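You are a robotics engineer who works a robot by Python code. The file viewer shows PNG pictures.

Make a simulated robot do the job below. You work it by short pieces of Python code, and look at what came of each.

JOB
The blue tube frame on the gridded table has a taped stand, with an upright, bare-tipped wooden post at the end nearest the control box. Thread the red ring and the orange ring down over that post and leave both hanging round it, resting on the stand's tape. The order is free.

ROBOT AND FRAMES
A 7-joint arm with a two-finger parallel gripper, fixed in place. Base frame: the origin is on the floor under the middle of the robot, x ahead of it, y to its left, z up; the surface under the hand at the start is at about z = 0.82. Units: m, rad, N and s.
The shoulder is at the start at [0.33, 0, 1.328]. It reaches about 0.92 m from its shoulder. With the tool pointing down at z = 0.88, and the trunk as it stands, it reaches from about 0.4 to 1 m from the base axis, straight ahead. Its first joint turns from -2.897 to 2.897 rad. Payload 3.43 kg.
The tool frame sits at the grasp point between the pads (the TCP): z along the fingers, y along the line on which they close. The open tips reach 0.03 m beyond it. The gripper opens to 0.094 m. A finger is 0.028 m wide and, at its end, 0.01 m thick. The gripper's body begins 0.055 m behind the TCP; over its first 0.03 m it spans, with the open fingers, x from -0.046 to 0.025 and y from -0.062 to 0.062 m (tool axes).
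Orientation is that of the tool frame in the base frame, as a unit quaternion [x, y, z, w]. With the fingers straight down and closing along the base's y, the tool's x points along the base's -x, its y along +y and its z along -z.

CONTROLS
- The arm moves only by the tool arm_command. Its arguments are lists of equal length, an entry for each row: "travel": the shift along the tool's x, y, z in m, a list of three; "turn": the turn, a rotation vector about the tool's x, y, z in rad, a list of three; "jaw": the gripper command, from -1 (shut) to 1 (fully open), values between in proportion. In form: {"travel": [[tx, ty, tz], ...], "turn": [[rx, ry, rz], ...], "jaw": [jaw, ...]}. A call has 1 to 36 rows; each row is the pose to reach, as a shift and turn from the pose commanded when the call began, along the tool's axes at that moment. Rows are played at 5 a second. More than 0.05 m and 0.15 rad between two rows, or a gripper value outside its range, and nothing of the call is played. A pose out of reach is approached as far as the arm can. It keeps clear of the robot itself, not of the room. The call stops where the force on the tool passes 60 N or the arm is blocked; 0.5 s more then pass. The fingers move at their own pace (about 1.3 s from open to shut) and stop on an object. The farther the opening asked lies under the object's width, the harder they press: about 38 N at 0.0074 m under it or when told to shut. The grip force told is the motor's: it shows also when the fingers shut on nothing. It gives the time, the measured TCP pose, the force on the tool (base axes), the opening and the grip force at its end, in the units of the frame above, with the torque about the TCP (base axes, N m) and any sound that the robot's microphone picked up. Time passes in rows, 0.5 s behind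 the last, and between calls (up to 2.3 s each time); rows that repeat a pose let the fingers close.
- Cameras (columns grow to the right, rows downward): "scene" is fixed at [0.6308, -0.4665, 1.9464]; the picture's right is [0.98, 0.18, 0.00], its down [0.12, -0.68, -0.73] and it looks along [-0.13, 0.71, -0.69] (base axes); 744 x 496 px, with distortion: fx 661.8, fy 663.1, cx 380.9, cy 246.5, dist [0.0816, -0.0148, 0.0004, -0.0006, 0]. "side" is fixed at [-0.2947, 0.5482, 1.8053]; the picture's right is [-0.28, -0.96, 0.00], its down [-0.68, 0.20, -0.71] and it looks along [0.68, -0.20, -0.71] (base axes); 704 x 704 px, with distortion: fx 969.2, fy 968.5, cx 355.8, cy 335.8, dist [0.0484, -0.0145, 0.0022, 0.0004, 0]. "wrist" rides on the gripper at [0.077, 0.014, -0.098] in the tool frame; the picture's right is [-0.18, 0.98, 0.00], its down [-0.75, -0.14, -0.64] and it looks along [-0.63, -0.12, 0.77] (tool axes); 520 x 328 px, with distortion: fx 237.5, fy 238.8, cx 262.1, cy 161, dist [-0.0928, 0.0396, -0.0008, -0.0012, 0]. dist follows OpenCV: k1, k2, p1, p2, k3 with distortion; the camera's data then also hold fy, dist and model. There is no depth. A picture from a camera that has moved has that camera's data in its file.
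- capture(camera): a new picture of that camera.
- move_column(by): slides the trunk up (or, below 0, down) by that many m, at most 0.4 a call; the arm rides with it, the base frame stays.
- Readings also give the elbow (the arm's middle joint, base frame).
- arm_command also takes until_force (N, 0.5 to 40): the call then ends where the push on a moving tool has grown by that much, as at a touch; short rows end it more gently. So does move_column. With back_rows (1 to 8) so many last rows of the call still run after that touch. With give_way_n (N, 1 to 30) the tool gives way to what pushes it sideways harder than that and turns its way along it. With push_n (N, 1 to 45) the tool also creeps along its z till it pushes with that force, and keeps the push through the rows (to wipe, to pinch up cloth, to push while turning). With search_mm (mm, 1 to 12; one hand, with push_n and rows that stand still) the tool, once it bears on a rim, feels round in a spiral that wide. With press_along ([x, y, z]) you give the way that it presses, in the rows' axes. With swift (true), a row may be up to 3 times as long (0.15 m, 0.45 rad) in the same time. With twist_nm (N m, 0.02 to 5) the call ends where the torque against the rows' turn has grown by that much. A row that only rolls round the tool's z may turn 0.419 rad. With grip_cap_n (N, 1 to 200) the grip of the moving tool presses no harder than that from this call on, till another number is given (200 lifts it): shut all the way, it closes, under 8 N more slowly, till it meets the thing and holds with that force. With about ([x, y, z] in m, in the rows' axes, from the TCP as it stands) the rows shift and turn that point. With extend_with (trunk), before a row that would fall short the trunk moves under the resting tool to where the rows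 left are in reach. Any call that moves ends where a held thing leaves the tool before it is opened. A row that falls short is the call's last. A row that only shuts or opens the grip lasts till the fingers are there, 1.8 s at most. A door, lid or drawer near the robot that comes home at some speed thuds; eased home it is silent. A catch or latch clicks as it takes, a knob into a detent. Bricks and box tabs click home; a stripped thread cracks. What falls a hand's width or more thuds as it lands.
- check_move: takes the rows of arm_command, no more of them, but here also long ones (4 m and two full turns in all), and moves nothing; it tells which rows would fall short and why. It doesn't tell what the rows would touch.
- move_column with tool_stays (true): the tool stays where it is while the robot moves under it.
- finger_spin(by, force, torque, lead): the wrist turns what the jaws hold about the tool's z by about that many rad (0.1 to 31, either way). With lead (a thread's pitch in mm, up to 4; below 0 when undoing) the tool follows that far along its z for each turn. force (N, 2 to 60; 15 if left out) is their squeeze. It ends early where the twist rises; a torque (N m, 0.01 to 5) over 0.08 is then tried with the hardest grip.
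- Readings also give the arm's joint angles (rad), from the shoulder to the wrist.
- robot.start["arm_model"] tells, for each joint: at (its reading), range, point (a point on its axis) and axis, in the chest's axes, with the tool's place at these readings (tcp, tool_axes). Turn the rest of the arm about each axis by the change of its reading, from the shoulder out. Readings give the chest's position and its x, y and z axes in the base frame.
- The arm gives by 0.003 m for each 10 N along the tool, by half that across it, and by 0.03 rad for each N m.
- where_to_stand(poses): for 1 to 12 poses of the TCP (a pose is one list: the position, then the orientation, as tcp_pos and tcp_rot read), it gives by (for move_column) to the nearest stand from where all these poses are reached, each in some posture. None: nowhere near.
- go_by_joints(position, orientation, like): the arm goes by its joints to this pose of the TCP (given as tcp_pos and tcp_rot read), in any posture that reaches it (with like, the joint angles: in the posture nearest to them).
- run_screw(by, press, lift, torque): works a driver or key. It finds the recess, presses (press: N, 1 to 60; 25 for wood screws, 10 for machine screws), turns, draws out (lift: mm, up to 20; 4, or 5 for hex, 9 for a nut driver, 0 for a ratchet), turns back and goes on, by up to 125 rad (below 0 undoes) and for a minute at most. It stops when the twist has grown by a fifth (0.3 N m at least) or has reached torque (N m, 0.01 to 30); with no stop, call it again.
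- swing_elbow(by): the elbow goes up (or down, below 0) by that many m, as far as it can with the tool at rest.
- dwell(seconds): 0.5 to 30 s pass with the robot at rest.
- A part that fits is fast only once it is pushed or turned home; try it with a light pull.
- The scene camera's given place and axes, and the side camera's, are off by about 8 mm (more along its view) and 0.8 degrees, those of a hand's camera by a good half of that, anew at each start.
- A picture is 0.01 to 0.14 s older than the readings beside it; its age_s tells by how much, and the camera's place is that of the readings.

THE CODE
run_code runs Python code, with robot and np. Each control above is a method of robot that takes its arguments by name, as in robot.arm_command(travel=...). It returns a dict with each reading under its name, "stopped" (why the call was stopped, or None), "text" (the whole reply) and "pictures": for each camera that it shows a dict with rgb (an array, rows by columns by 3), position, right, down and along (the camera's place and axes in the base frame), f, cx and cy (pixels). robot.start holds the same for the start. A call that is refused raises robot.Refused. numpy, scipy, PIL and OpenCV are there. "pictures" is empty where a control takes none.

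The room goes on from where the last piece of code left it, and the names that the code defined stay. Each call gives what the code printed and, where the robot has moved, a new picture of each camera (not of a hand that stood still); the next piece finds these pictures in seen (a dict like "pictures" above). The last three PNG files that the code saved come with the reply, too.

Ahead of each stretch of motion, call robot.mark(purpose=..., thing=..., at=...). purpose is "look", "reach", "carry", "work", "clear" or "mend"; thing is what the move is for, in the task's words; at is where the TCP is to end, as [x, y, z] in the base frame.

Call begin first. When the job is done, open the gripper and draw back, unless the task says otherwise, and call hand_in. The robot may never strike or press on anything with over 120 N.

Request:
begin()

```text
The code runs in /workdir/runs/start0.
clock: 0.0
tcp_pos: [0.2414, 0.4072, 1.3731]
tcp_rot: [0.0, 1.0, 0.0, 0.001]
force: [0.6, 0.4, -0.2]
moment: [0.01, 0.03, 0.0]
gripper_width: 0.0941
grip_force: 0.1
joint angles: [-2.644, 1.798, 1.098, 1.648, -1.861, -2.011, 0.876]
elbow: [0.0313, 0.1999, 1.4279]
trunk travel left (down, up): [-0.523, 0.087]
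chest position: [0.3295, 0.0012, 1.3277]
chest axes: [[1.0, 0.0004, 0.0], [-0.0004, 1.0, -0.0001], [0.0, 0.0001, 1.0]]
at 0 s; pictures: scene, wrist, side
```

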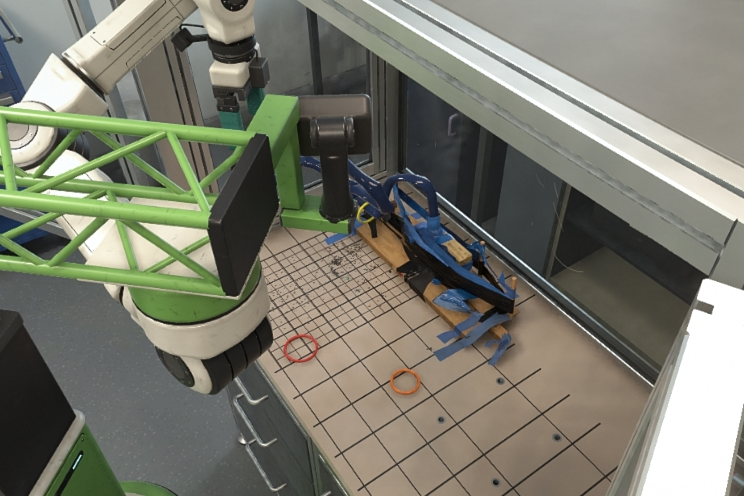

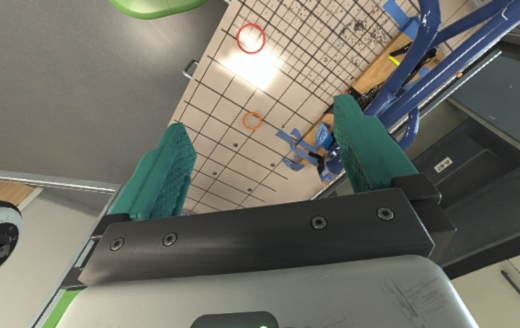

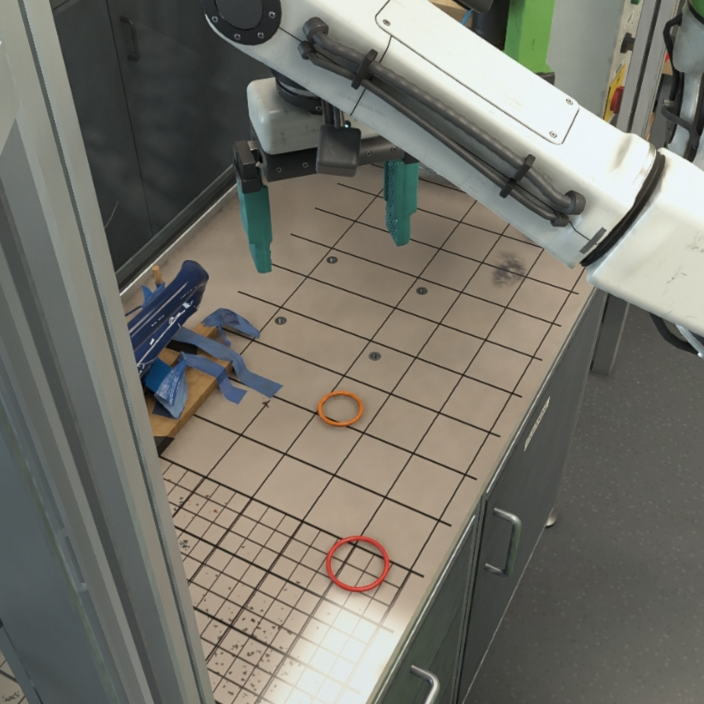

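```python
from PIL import Image
import cv2, os
print(robot.start.keys())
P=robot.start['pictures']
for k,v in P.items():
    print(k,{a:(b if a!='rgb' else b.shape) for a,b in v.items()})
    Image.fromarray(v['rgb']).save(f'start_{k}.png')
print(robot.start['arm_model'])
def crop(img,box,s,name):
    im=Image.fromarray(img).crop(box); im=im.resize((int(im.width*s),int(im.height*s)),Image.BICUBIC); im.save(name)
crop(P['scene']['rgb'],(290,130,570,400),4,'a.png')
crop(P['side']['rgb'],(100,220,320,470),4,'b.png')
crop(P['wrist']['rgb'],(220,0,520,220),4,'c.png')
```

```text
dict_keys(['stopped', 'text', 'clock', 'tcp_pos', 'tcp_rot', 'force', 'moment', 'gripper_width', 'grip_force', 'joint angles', 'elbow', 'trunk travel left (down, up)', 'chest position', 'chest axes', 'pictures', 'arm_model'])
scene {'position': array([ 0.6308, -0.4665,  1.9464]), 'right': array([0.9839, 0.1788, 0.    ]), 'down': array([ 0.1231, -0.677 , -0.7256]), 'along': array([-0.1298,  0.7139, -0.6881]), 'f': 661.8, 'cx': 380.9, 'cy': 246.5, 'fy': 663.1, 'dist': array([ 0.0816, -0.0148,  0.0004, -0.0006,  0.    ]), 'model': 'radial', 'age_s': 0.024, 'rgb': (496, 744, 3)}
wrist {'position': array([0.1643, 0.4225, 1.4716]), 'right': array([0.1834, 0.9831, 0.0012]), 'down': array([ 0.7529, -0.1412,  0.6428]), 'along': array([ 0.632, -0.117, -0.766]), 'f': 237.5, 'cx': 262.1, 'cy': 161.0, 'fy': 238.8, 'dist': array([-0.0928,  0.0396, -0.0008, -0.0012,  0.    ]), 'model': 'radial', 'age_s': 0.027, 'rgb': (328, 520, 3)}
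side {'position': array([-0.2947,  0.5482,  1.8053]), 'right': array([-0.2837, -0.9589,  0.    ]), 'down': array([-0.6772,  0.2003, -0.708 ]), 'along': array([ 0.6789, -0.2008, -0.7062]), 'f': 969.2, 'cx': 355.8, 'cy': 335.8, 'fy': 968.5, 'dist': array([ 0.0484, -0.0145,  0.0022,  0.0004,  0.    ]), 'model': 'radial', 'age_s': 0.045, 'rgb': (704, 704, 3)}
{'at': [-2.644, 1.79804, 1.09746, 1.64777, -1.86052, -2.0101, 0.87563], 'range': [[-2.86234, 2.86234], [-1.15192, 2.16421], [-2.56563, 2.56563], [0.03491, 2.56563], [-2.86234, 2.86234], [-2.00713, 2.00713], [-3.00197, 3.00197]], 'point': [[0.0, -0.0002, 0.1002], [0.0, -0.0002, 0.0002], [-0.0953, 0.0516, 0.0253], [-0.2983, 0.1999, 0.1005], [-0.2679, 0.2925, 0.155], [-0.0886, 0.4067, 0.2502], [-0.0886, 0.4067, 0.1802]], 'axis': [[0.0, 0.0001, -1.0], [0.4774, 0.8787, 0.0001], [-0.8561, 0.4651, 0.2253], [0.0415, 0.4964, -0.8671], [0.5793, 0.6951, 0.4257], [0.7682, -0.6402, -0.0002], [0.0002, 0.0005, -1.0]], 'slides': [False, False, False, False, False, False, False], 'tcp': [-0.0886, 0.4068, 0.0452], 'tool_axes': [[-1.0, -0.0004, -0.0002], [-0.0004, 1.0, 0.0005], [0.0002, 0.0005, -1.0]]}
at 0 s; pictures: a.png, b.png, c.png
```

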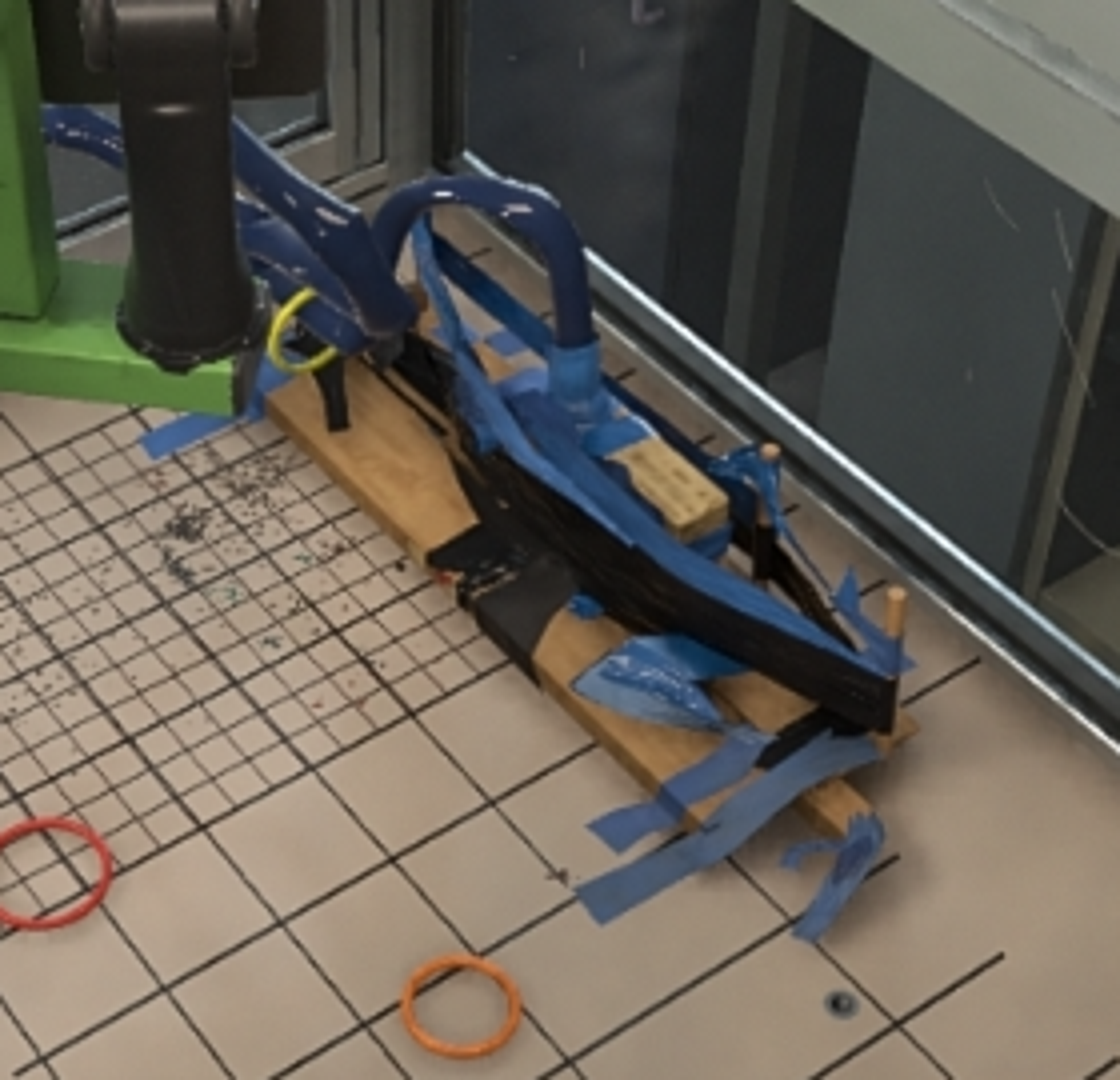

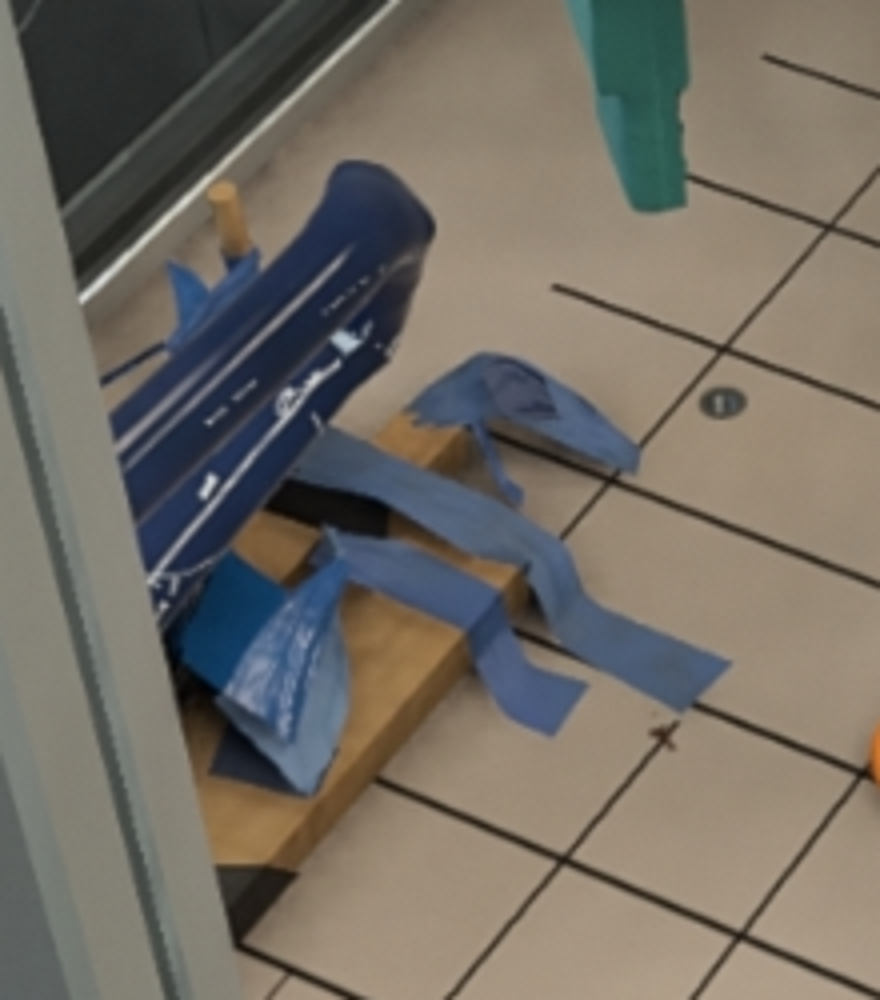

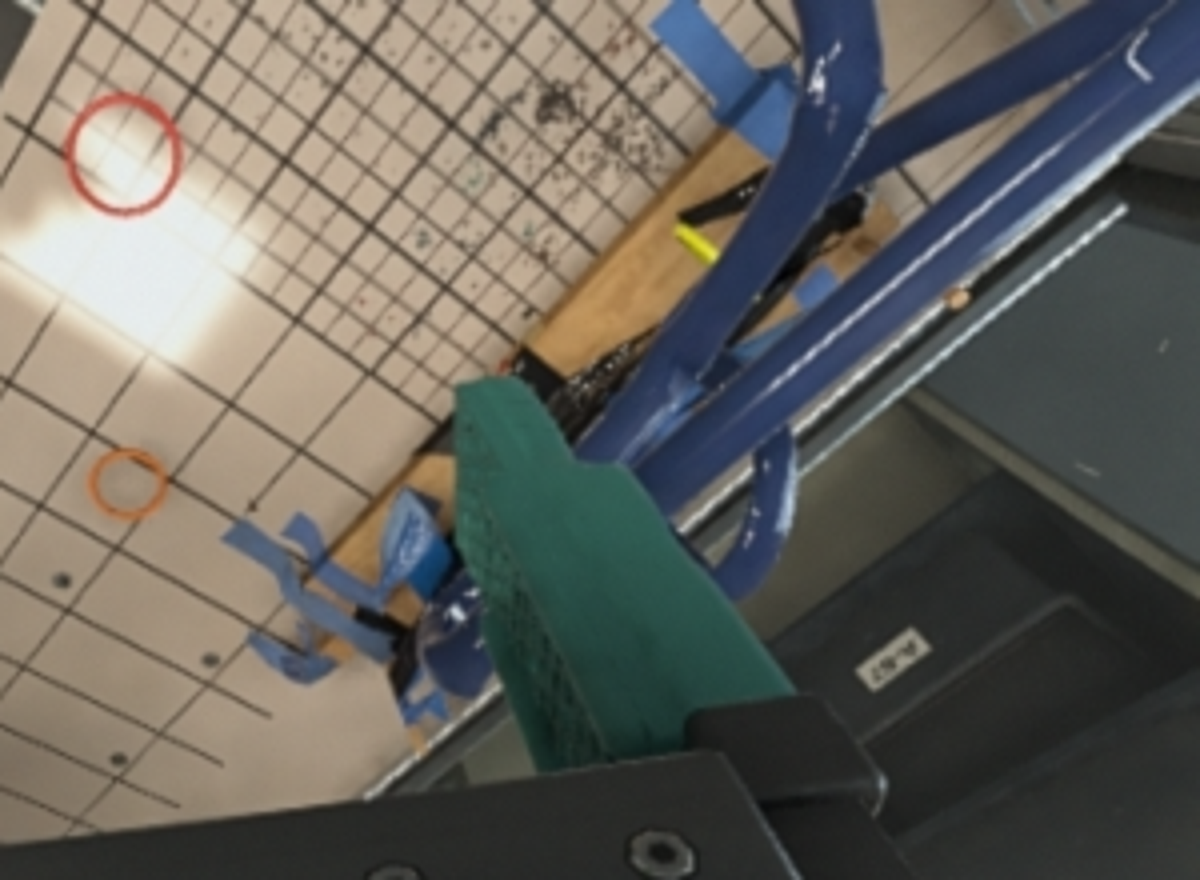

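```python
from scipy.spatial.transform import Rotation as Rot
from scipy.optimize import least_squares
def Kof(c): return np.array([[c['f'],0,c['cx']],[0,c['fy'],c['cy']],[0,0,1.]])
def Rof(c): return np.stack([c['right'],c['down'],c['along']])
def ray(c,uv):
    n=cv2.undistortPointsIter(np.array(uv,float).reshape(-1,1,2),Kof(c),np.array(c['dist'],float),None,None,(3,100,1e-10)).reshape(2)
    d=Rof(c).T@np.array([n[0],n[1],1]); return np.array(c['position']),d/np.linalg.norm(d)
def proj(c,X):
    X=np.atleast_2d(np.array(X,float)); Y=(X-c['position'])@Rof(c).T
    return cv2.projectPoints(Y,np.zeros(3),np.zeros(3),Kof(c),np.array(c['dist'],float))[0].reshape(-1,2)
def onz(c,uv,z):
    o,d=ray(c,uv); return o+d*(z-o[2])/d[2]
def tri(obs):
    A=np.zeros((3,3));b=np.zeros(3);rs=[]
    for c,uv in obs:
        o,d=ray(c,uv);M=np.eye(3)-np.outer(d,d);A+=M;b+=M@o;rs.append((o,M))
    X=np.linalg.solve(A,b);return X,[np.linalg.norm(M@(X-o)) for o,M in rs]
np.set_printoptions(precision=4,suppress=True,linewidth=150)
S,W,D=P['scene'],P['wrist'],P['side']
print('post',tri([(S,(513.8,277.8)),(D,(155,267))]))
print('red',tri([(S,(301,348)),(D,(358,563)),(W,(250.5,38))]))
print('orange',tri([(S,(405,381)),(D,(340,409)),(W,(251.5,120.5))]))
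def cropg(img,box,s,name,step=10):
    im=Image.fromarray(img).crop(box); im=np.array(im.resize((int(im.width*s),int(im.height*s)),Image.BICUBIC))
    for x in range((box[0]//step+1)*step,box[2],step):
        X=int((x-box[0]+.5)*s); cv2.line(im,(X,0),(X,8),(255,255,0),1); cv2.putText(im,str(x),(X-12,20),0,0.4,(255,255,0),1)
    for y in range((box[1]//step+1)*step,box[3],step):
        Y=int((y-box[1]+.5)*s); cv2.line(im,(0,Y),(8,Y),(255,255,0),1); cv2.putText(im,str(y),(10,Y+4),0,0.4,(255,255,0),1)
    Image.fromarray(im).save(name)
cropg(S['rgb'],(460,230,540,330),11,'a.png')
cropg(S['rgb'],(260,300,620,496),4,'b.png',20)
cropg(D['rgb'],(160,160,620,620),2.5,'c.png',20)
```

```text
post (array([0.7318, 0.5262, 0.948 ]), [np.float64(0.0002878366359351629), np.float64(0.0002878366359351287)])
red (array([0.3017, 0.3697, 0.8088]), [np.float64(0.003572286502732234), np.float64(0.0015271149215634167), np.float64(0.002466875402698986)])
orange (array([0.5357, 0.3234, 0.8128]), [np.float64(0.002421853334680312), np.float64(0.0038541582587587365), np.float64(0.004155409089707681)])
at 0 s; pictures: a.png, b.png, c.png
```

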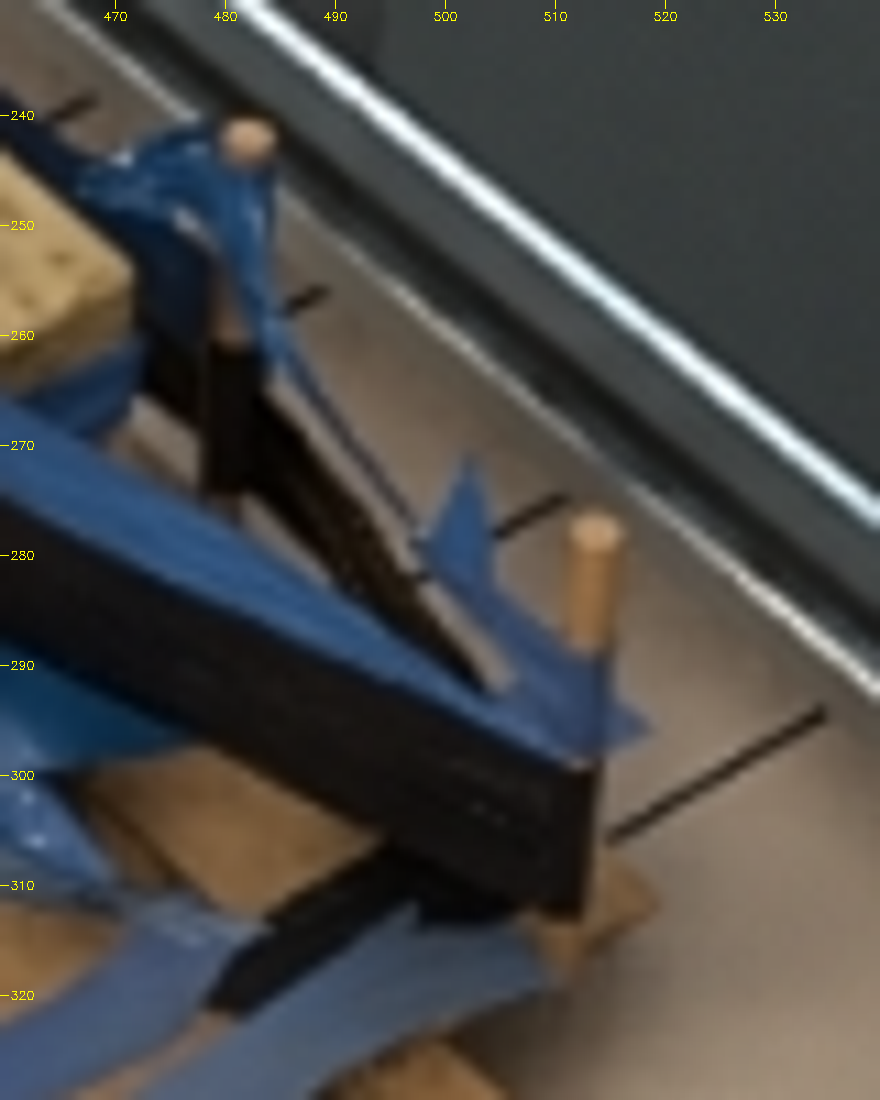

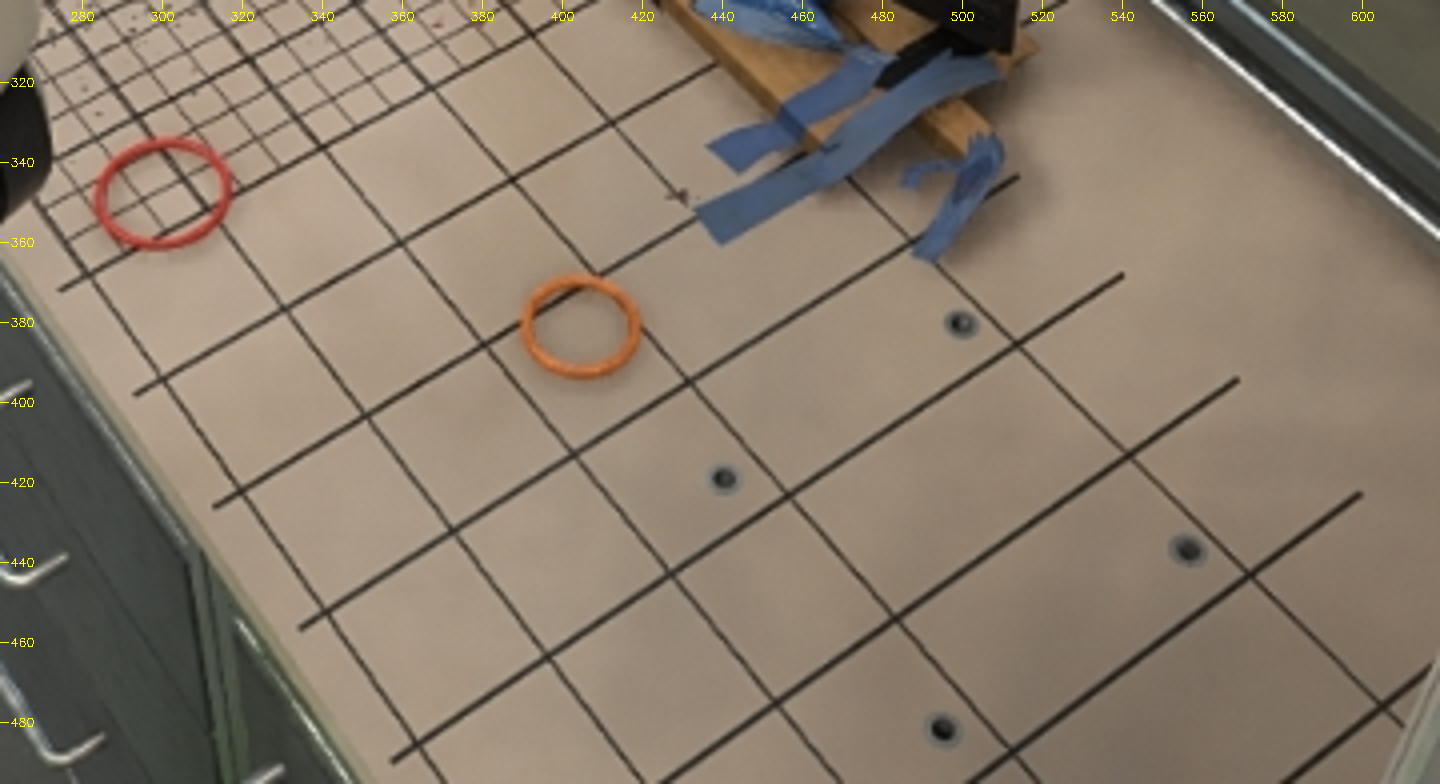

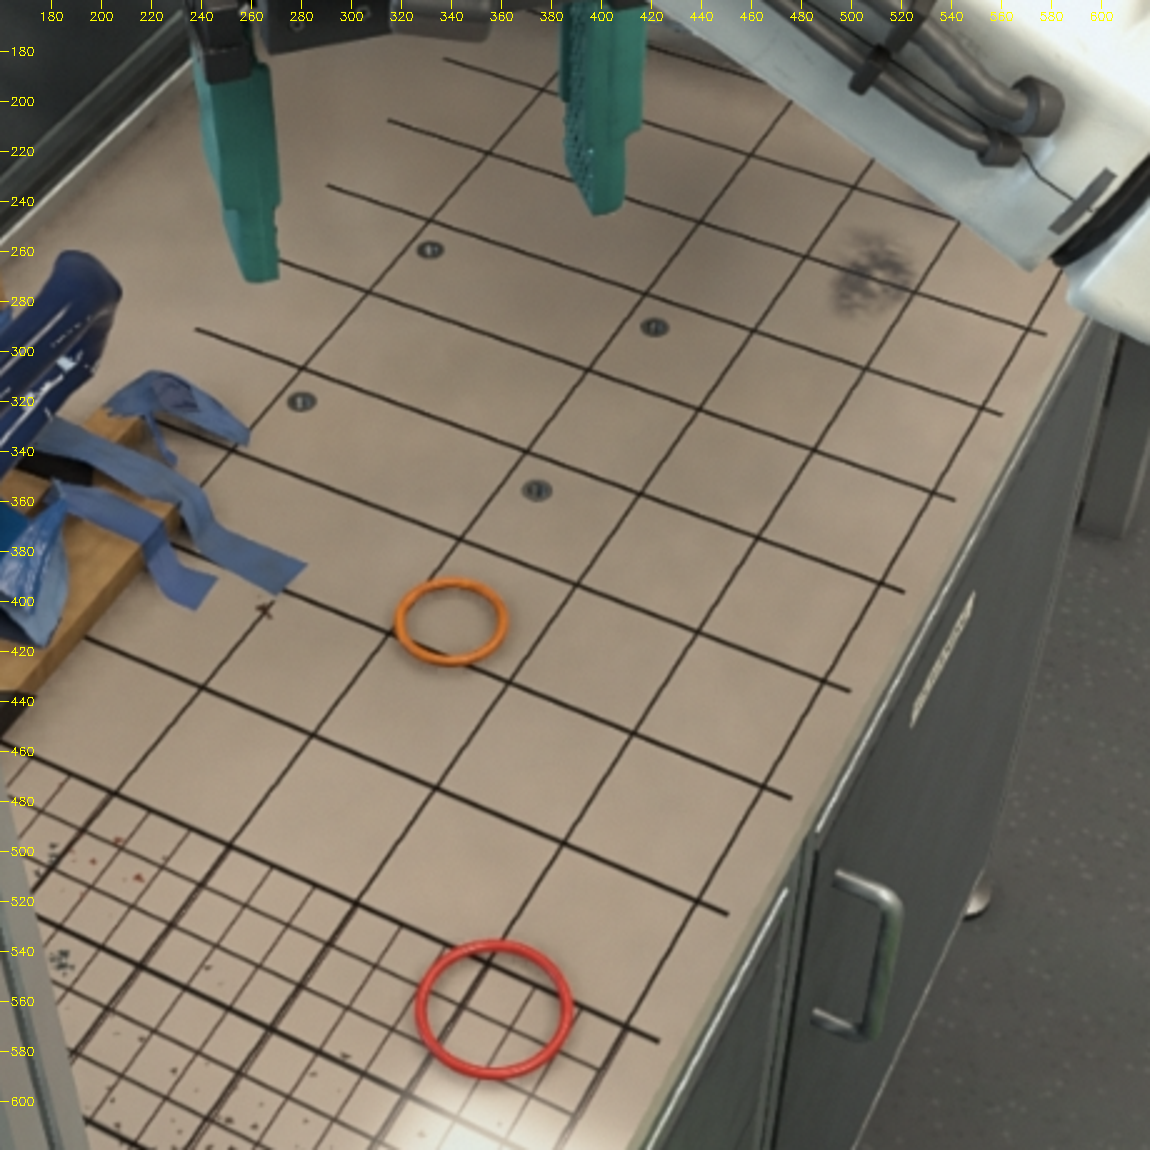

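```python
print(tri([(D,(195,270)),(W,(335,165))]))
o,d=ray(D,(195,270))
for z in np.arange(0.9,1.5,0.05):
    X=onz(D,(195,270),z);print(X,proj(S,X),proj(W,X))
cropg(S['rgb'],(270,130,470,280),6,'a.png',10)
cropg(W['rgb'],(180,0,520,220),4.5,'b.png',20)
cropg(S['rgb'],(0,0,744,496),2,'c.png',50)
```

```text
(array([0.4372, 0.495 , 1.1798]), [np.float64(0.001312898416922072), np.float64(0.0013128984169221009)])
[0.7672 0.4719 0.9   ] [[527.1751 314.8519]] [[308.1339 184.2275]]
[0.7085 0.4761 0.95  ] [[501.4853 293.0758]] [[310.7564 182.5467]]
[0.6499 0.4803 1.    ] [[474.9995 270.6051]] [[313.976  180.4808]]
[0.5912 0.4845 1.05  ] [[447.646  247.3764]] [[318.0223 177.8807]]
[0.5326 0.4887 1.1   ] [[419.3421 223.3166]] [[323.2594 174.5094]]
[0.4739 0.493  1.15  ] [[389.992  198.3412]] [[330.3008 169.9661]]
[0.4153 0.4972 1.2   ] [[359.4854 172.3534]] [[340.2656 163.516 ]]
[0.3566 0.5014 1.25  ] [[327.6952 145.2422]] [[355.4303 153.6567]]
[0.298  0.5056 1.3   ] [[294.4759 116.8805]] [[381.233  136.7753]]
[0.2393 0.5098 1.35  ] [[259.6616  87.1243]] [[434.9618 101.4139]]
[0.1807 0.514  1.4   ] [[223.064   55.8105]] [[740.2502 -81.3647]]
[0.1221 0.5182 1.45  ] [[184.4713  22.7566]] [[-20536.1075  14490.7644]]
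at 0 s; pictures: a.png, b.png, c.png
```

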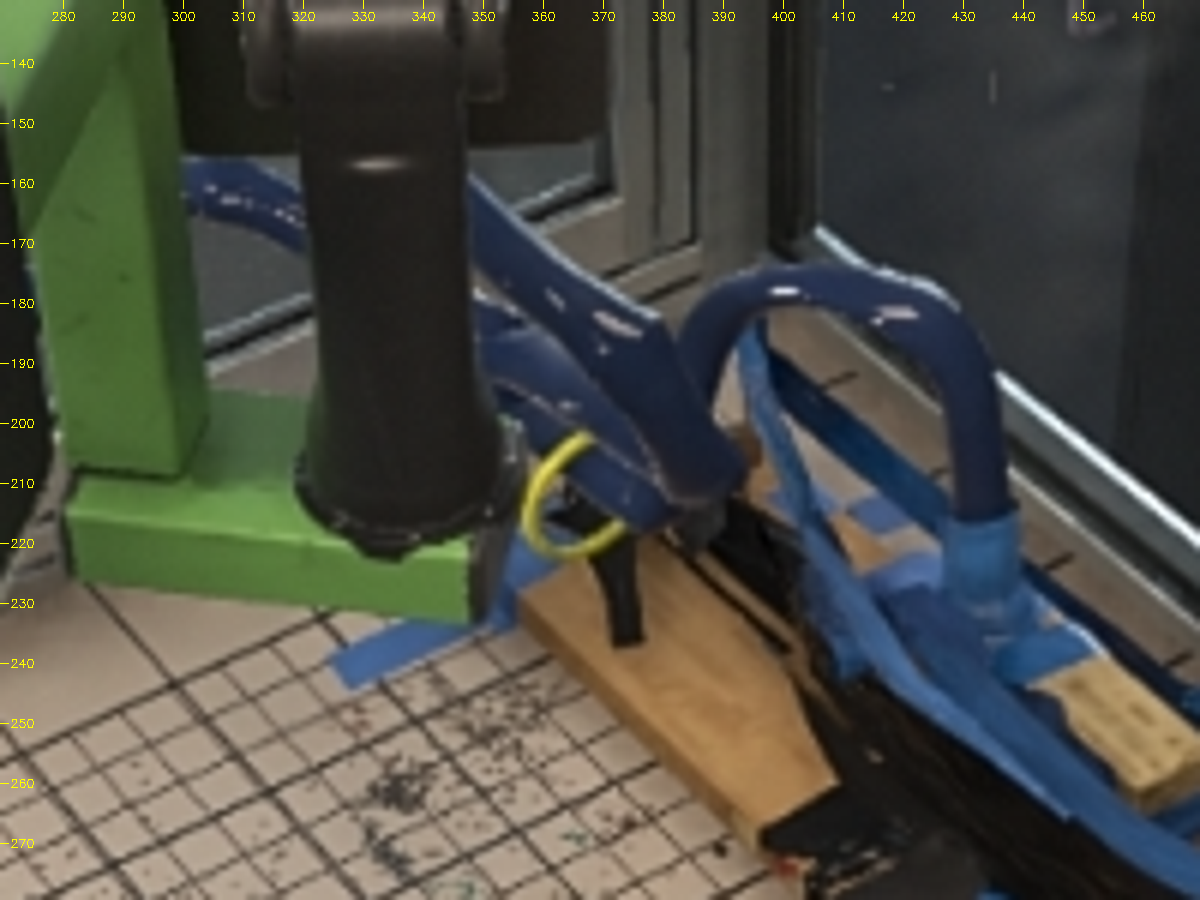

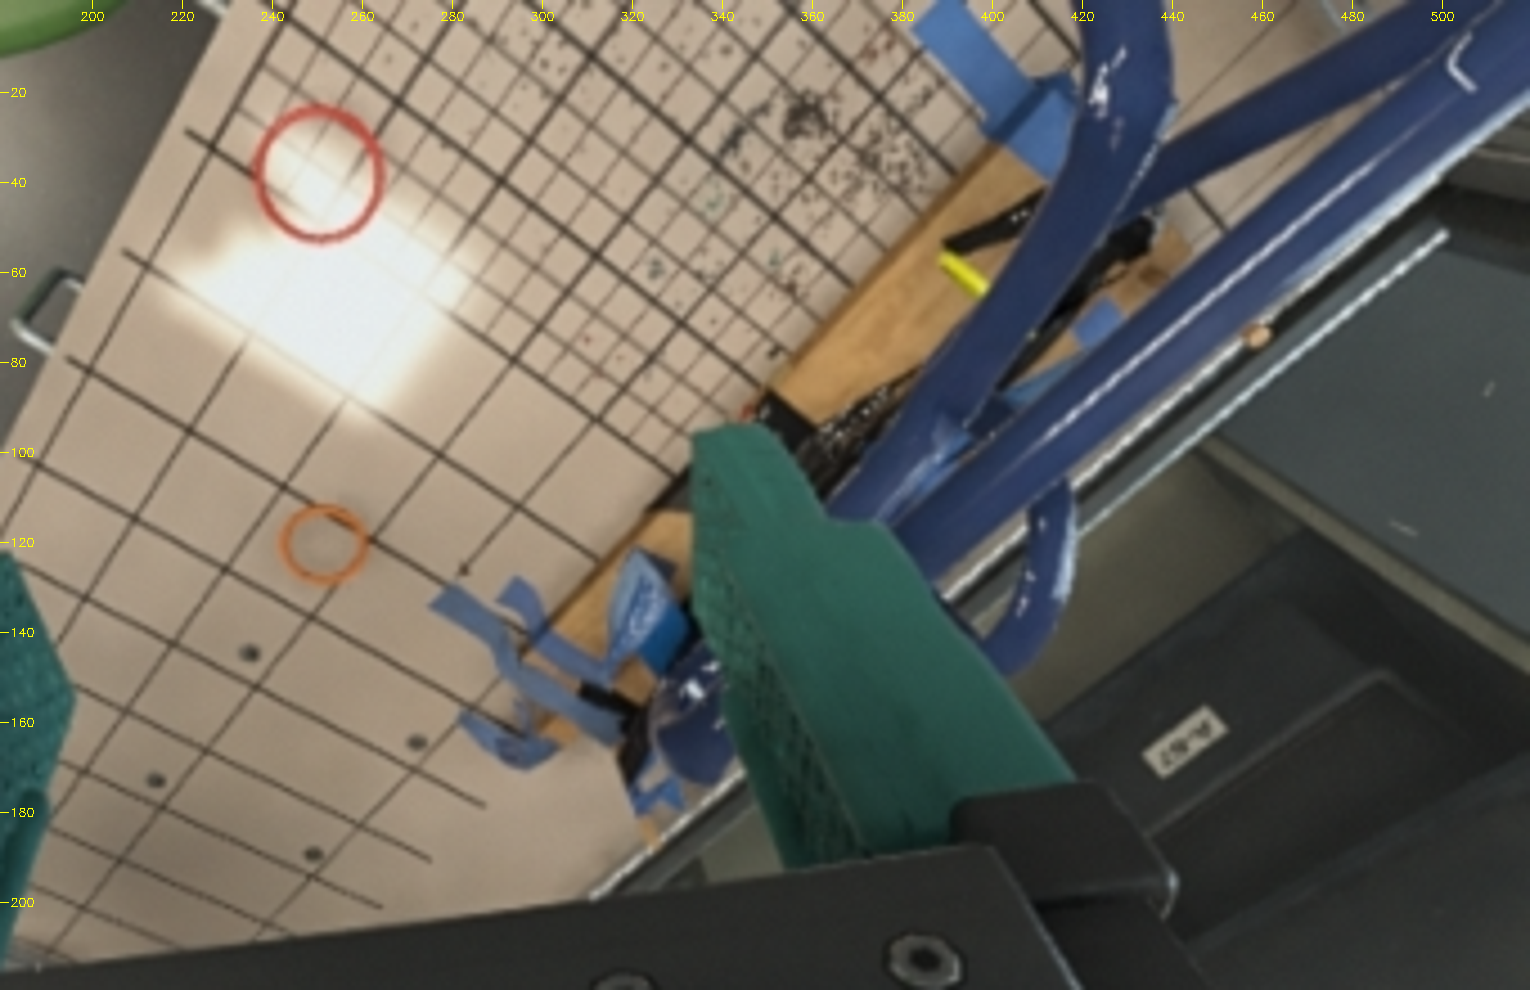

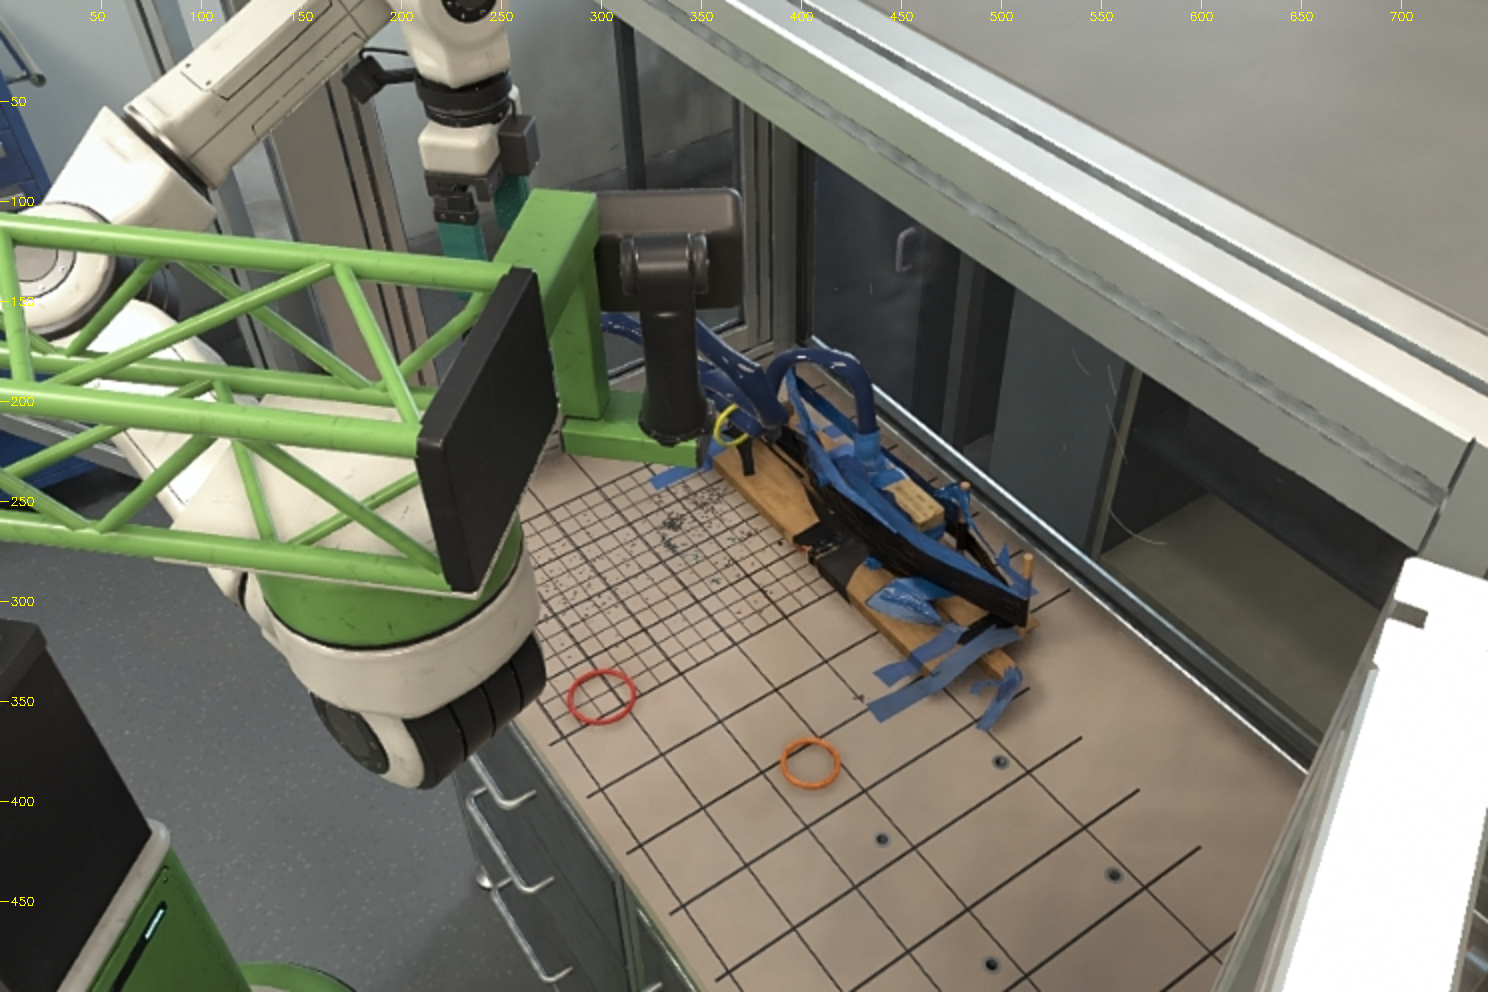

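```python
def ortho(c,z,x0=0.1,x1=1.0,y0=-0.1,y1=0.9,res=0.001):
    xs=np.arange(x0,x1,res);ys=np.arange(y1,y0,-res)
    X,Y=np.meshgrid(xs,ys);Pn=np.stack([X,Y,np.full_like(X,z)],-1).reshape(-1,3)
    uv=fproj(c,Pn).reshape(X.shape+(2,)).astype(np.float32)
    return cv2.remap(c['rgb'],uv[...,0],uv[...,1],cv2.INTER_CUBIC)
def fproj(c,X):
    Y=(np.atleast_2d(X)-c['position'])@Rof(c).T
    x=Y[:,0]/Y[:,2];y=Y[:,1]/Y[:,2];r2=x*x+y*y;k1,k2,p1,p2,k3=c['dist']
    g=1+k1*r2+k2*r2*r2
    uv=np.stack([c['f']*(x*g+2*p1*x*y+p2*(r2+2*x*x))+c['cx'],c['fy']*(y*g+p1*(r2+2*y*y)+2*p2*x*y)+c['cy']],-1)
    uv[(Y[:,2]<=0)|(r2>3)]=-1000
    return uv
O=[ortho(c,0.81) for c in (S,D,W)]
Image.fromarray(np.hstack(O)).resize((1890,700)).save('a.png')
Image.fromarray(np.stack([cv2.cvtColor(o,cv2.COLOR_RGB2GRAY) for o in O],-1)).save('b.png')
pts={'h1':[(499.75,380.5),(279.9,319.9),(272.2,164.4)],'h2':[(440.5,419.25),(374.3,355.5),(234.8,144.6)],'h3':[(556.5,437),(331.5,259.1),(249.1,189.3)],'h4':[(495,482),(421.1,289.9),(214.2,172.8)],'x':[(429.25,348.5),(265.5,403.1),(282.6,126.2)]}
for k,v in pts.items(): print(k,tri(list(zip((S,D,W),v))))
def tube(spts,wpoly):
    wp=np.array(wpoly,float); ww=np.concatenate([np.linspace(wp[i],wp[i+1],40) for i in range(len(wp)-1)])
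    for s in spts:
        r=[tri([(S,s),(W,w)]) for w in ww]; i=np.argmin([x[1][0] for x in r]); print(s,ww[i],r[i][0],round(r[i][1][0],4))
print('B');tube([(348,166),(360,178),(375,190)],[(520,0),(460,58),(420,92),(382,122),(340,160)])
print('A');tube([(301,160),(318,166),(350,195),(365,205),(378,213)],[(429,0),(428,30),(412,58),(392,90),(370,112),(335,150)])
print('arch');tube([(387,187),(400,178),(420,181),(432,195)],[(412,100),(414,120),(410,135),(402,146),(385,155)])
for p in [(405,170),(655,388),(397,182),(640,395)]: print('wall',onz(S,p,0.82))
print(robot.check_move(travel=[[-0.06,-0.037,0.5]],turn=[[0,0,0]],jaw=[1]))
```

```text
h1 (array([0.7264, 0.3601, 0.814 ]), [np.float64(0.0012903651666740566), np.float64(0.004743401903516971), np.float64(0.005109497331938654)])
h2 (array([0.6168, 0.2485, 0.8138]), [np.float64(0.0021787301012129506), np.float64(0.004226976589192102), np.float64(0.004812354440019757)])
h3 (array([0.836 , 0.2502, 0.8167]), [np.float64(0.0017431225182760425), np.float64(0.005665851557560221), np.float64(0.005895687054877709)])
h4 (array([0.7267, 0.1396, 0.8163]), [np.float64(0.001821127461857049), np.float64(0.0044699642525285205), np.float64(0.0048488337950133385)])
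x (array([0.5752, 0.4171, 0.8109]), [np.float64(0.0010813941072168288), np.float64(0.003409002382371886), np.float64(0.003810940700275997)])
B
(348, 166) [343.2308 157.0769] [0.3936 0.4981 1.211 ] 0.0
(360, 178) [340. 160.] [0.4168 0.4984 1.1881] 0.0019
(375, 190) [340. 160.] [0.4439 0.5064 1.1575] 0.0023
A
(301, 160) [428.4359  16.9231] [0.2551 0.643  1.1024] 0.0
(318, 166) [423.4872  37.8974] [0.2883 0.6542 1.0829] 0.0
(350, 195) [421.4359  41.4872] [0.338  0.732  0.9477] 0.0001
(365, 205) [415.6923  51.5385] [0.371  0.7458 0.9102] 0.0001
(378, 213) [409.4359  62.1026] [0.4027 0.7483 0.8874] 0.0
arch
(387, 187) [412. 100.] [0.4339 0.6983 1.0132] 0.0015
(400, 178) [413.8974 118.9744] [0.4629 0.6944 1.0442] 0.0001
(420, 181) [396.3333 149.    ] [0.5122 0.6524 1.0747] 0.0001
(432, 195) [412.9744 123.8462] [0.5323 0.7452 0.9654] 0.0001
wall [0.4292 1.0213 0.82  ]
wall [1.0291 0.3976 0.82  ]
wall [0.4159 0.9636 0.82  ]
wall [0.9985 0.375  0.82  ]
{'stopped': None, 'text': 'every row is in reach', 'every row is in reach': '', 'pictures': {}}
at 0 s; pictures: scene, wrist, side, a.png, b.png
```

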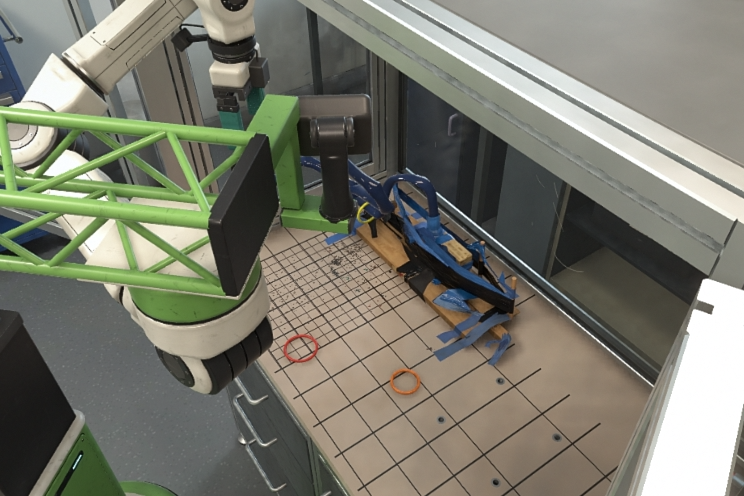

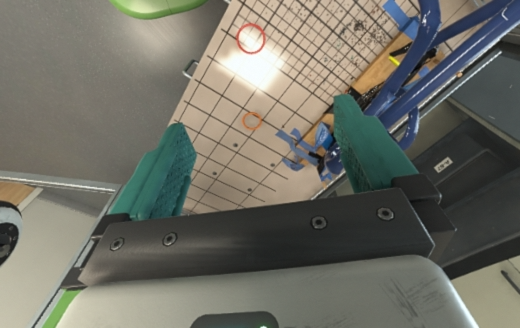

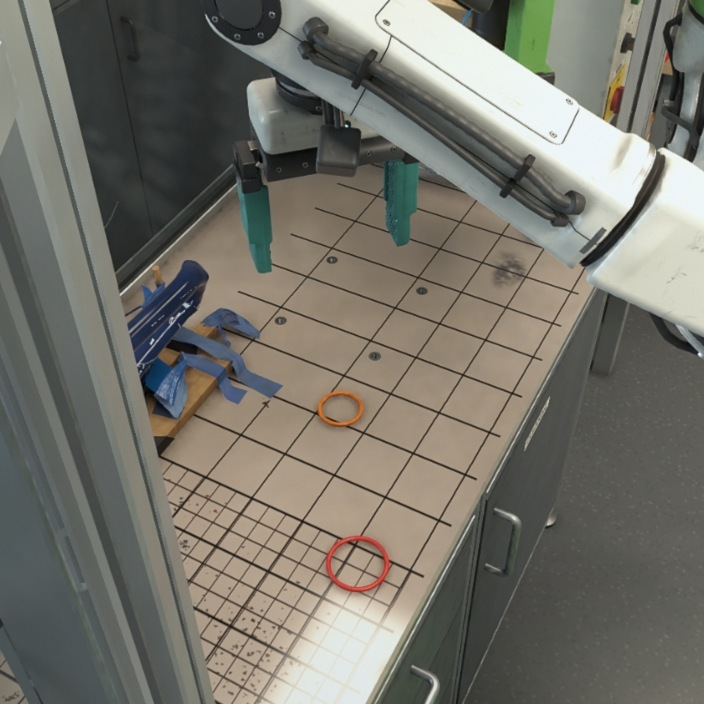

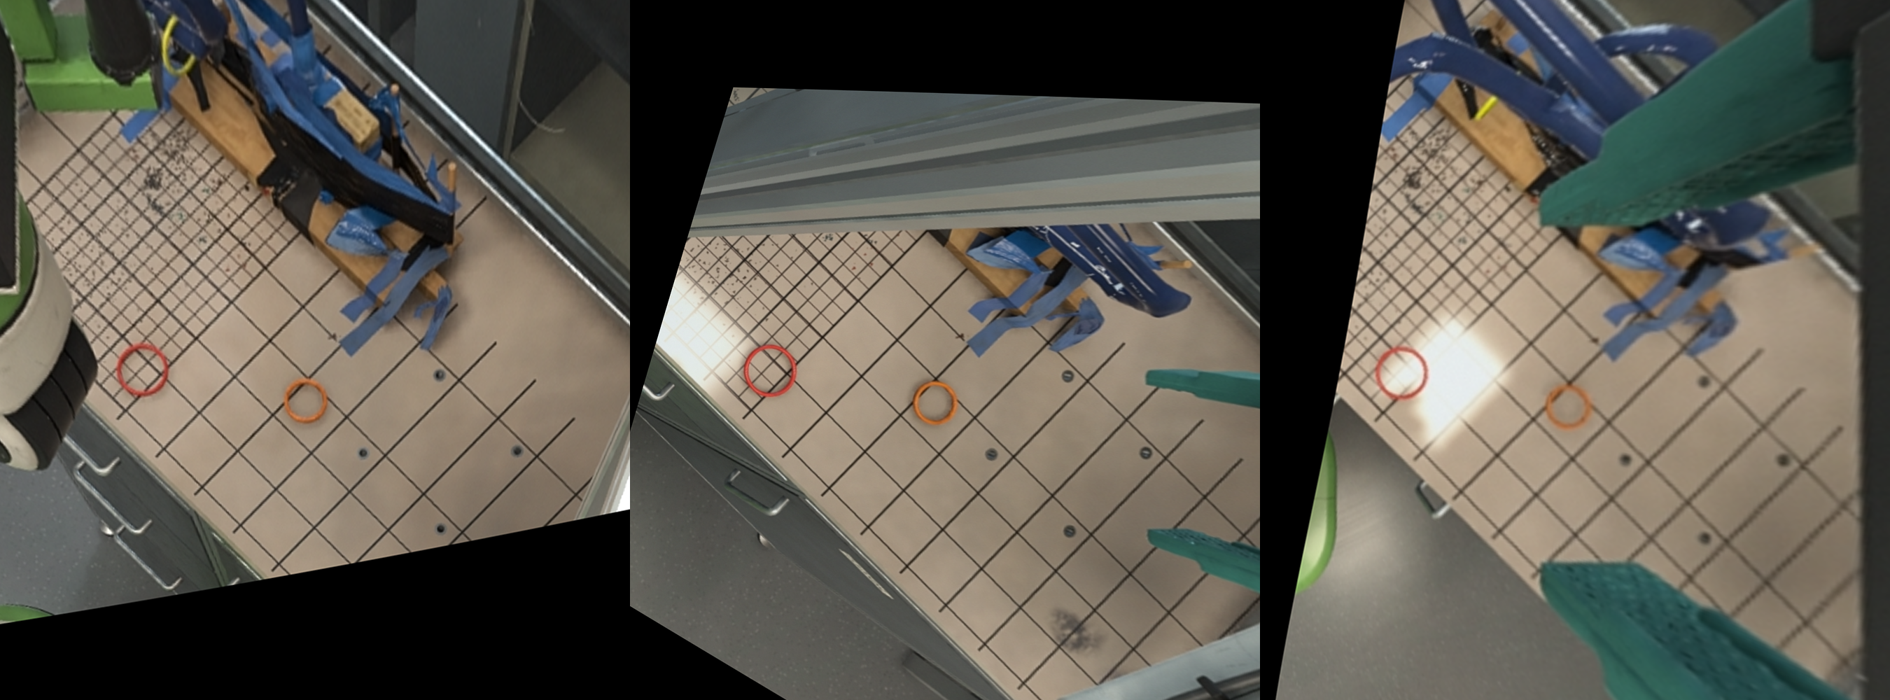

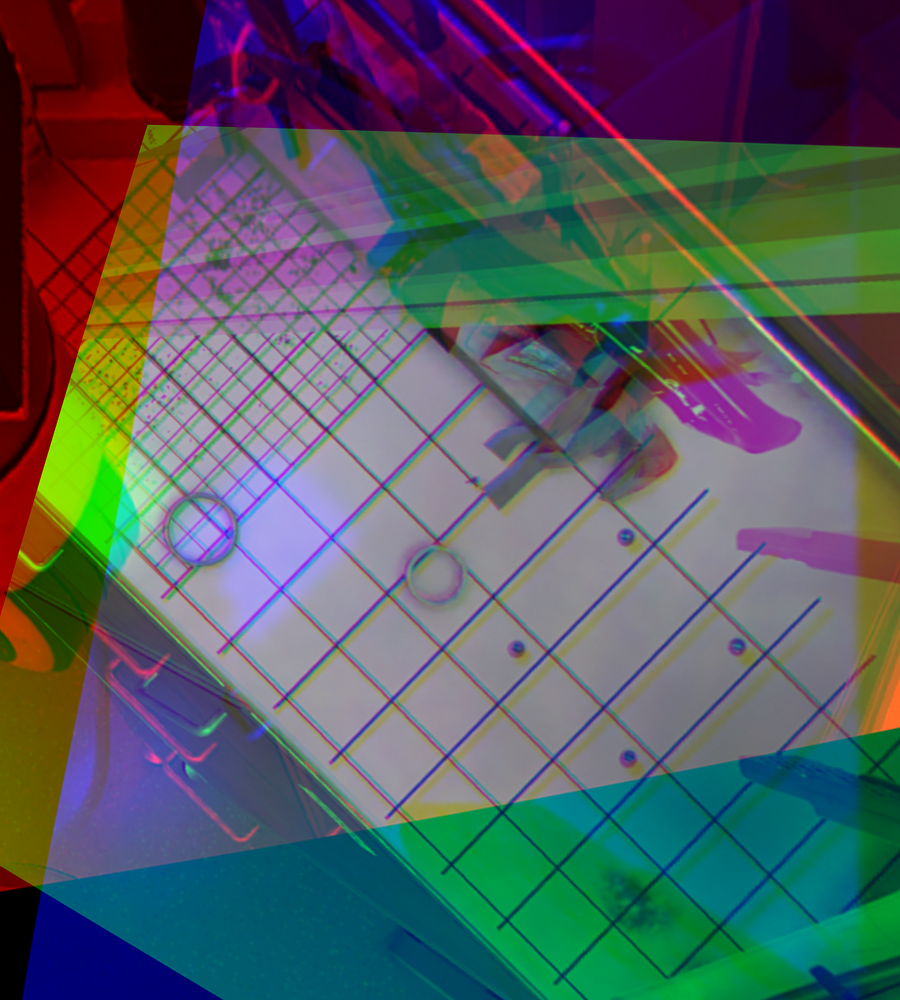

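```python
print('flap',tri([(S,(502.3,271)),(D,(142,285))]))
print('flap2',tri([(S,(519,296)),(D,(164.5,282))]))
print('tape top at post',tri([(S,(513,288.5)),(D,(159,284))]))
print('flapbase',tri([(S,(498,279)),(D,(142,306))]))
def ringmask(rgb,col):
    h=cv2.cvtColor(rgb,cv2.COLOR_RGB2HSV).astype(int)
    if col=='red': return ((h[...,0]<6)|(h[...,0]>170))&(h[...,1]>110)&(h[...,2]>70)
    return (h[...,0]>=6)&(h[...,0]<17)&(h[...,1]>135)&(h[...,2]>110)
for col,c0 in (('red',(0.3017,0.3697)),('orange',(0.5357,0.3234))):
    for c in (S,D):
        o=ortho(c,0.814,c0[0]-.06,c0[0]+.06,c0[1]-.06,c0[1]+.06,0.0002); m=ringmask(o,col); yy,xx=np.nonzero(m)
        x=c0[0]-.06+xx*.0002;y=c0[1]+.06-yy*.0002
        r=least_squares(lambda p:np.hypot(x-p[0],y-p[1])-p[2],[*c0,.03]).x
        print(col,r,'thick',m.sum()*4e-8/(2*np.pi*r[2]))
cropg(W['rgb'],(90,80,450,250),4.5,'a.png',20)
cropg(D['rgb'],(220,60,440,290),5,'b.png',20)
cropg(S['rgb'],(160,0,300,160),6,'c.png',20)
tp=np.array(robot.start['tcp_pos']);R0=Rot.from_quat(robot.start['tcp_rot'])
for sy in (1,-1):
  for x in (0.014,0,-0.014):
    X=tp+R0.apply([x,sy*0.047,0.03]);print(sy,x,proj(W,X),proj(D,X),proj(S,X))
AM=robot.start['arm_model']
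def fk(q,chest):
    R=np.eye(3);t=np.zeros(3);pts=[]
    for i in range(7):
        p=np.array(AM['point'][i]);a=np.array(AM['axis'][i]);a/=np.linalg.norm(a)
        pts.append(R@p+t+chest)
        Ri=Rot.from_rotvec(a*(q[i]-AM['at'][i])).as_matrix()
        t=t+R@(p-Ri@p);R=R@Ri
    return R@np.array(AM['tcp'])+t+chest,R@np.array(AM['tool_axes']).T,np.array(pts)
print(fk(robot.start['joint angles'],np.array(robot.start['chest position'])))
```

```text
flap (array([0.7078, 0.5479, 0.9418]), [np.float64(0.00011815573186822818), np.float64(0.00011815573186810682)])
flap2 (array([0.7486, 0.5172, 0.9046]), [np.float64(4.23443046493381e-05), np.float64(4.2344304649539767e-05)])
tape top at post (array([0.7341, 0.5256, 0.9157]), [np.float64(0.0003581042162241278), np.float64(0.0003581042162239096)])
flapbase (array([0.7022, 0.5536, 0.9102]), [np.float64(2.3759288463437206e-05), np.float64(2.3759288463273803e-05)])
red [0.3043 0.3691 0.0337] thick 0.006933703233864284
red [0.2973 0.3716 0.0343] thick 0.006593361599037304
orange [0.5365 0.3245 0.0277] thick 0.00675661925989539
orange [0.5322 0.3257 0.0279] thick 0.007194627008313466
1 0.014 [[335.9519  91.9812]] [[275.4607 273.2874]] [[243.2715 106.898 ]]
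1 0 [[335.8664 113.3491]] [[271.1025 261.1492]] [[251.2788 107.7403]]
1 -0.014 [[335.7073 132.3978]] [[266.8574 249.3292]] [[259.3028 108.5818]]
-1 0.014 [[181.7931 118.4182]] [[399.1484 249.5546]] [[223.9987 138.2463]]
-1 0 [[190.0338 136.8991]] [[393.2983 238.0413]] [[232.495  139.1872]]
-1 -0.014 [[197.4943 153.5   ]] [[387.5989 226.8224]] [[241.0088 140.1279]]
(array([0.2408, 0.4078, 1.3727]), array([[-1.    ,  0.0003, -0.0004],
       [ 0.0003,  1.    , -0.0009],
       [ 0.0004, -0.0009, -1.    ]]), array([[0.3295, 0.001 , 1.4279],
       [0.3295, 0.001 , 1.3279],
       [0.2342, 0.0528, 1.353 ],
       [0.0312, 0.2011, 1.4282],
       [0.0616, 0.2937, 1.4826],
       [0.241 , 0.408 , 1.5777],
       [0.2409, 0.4079, 1.5077]]))
at 0 s; pictures: a.png, b.png, c.png
```

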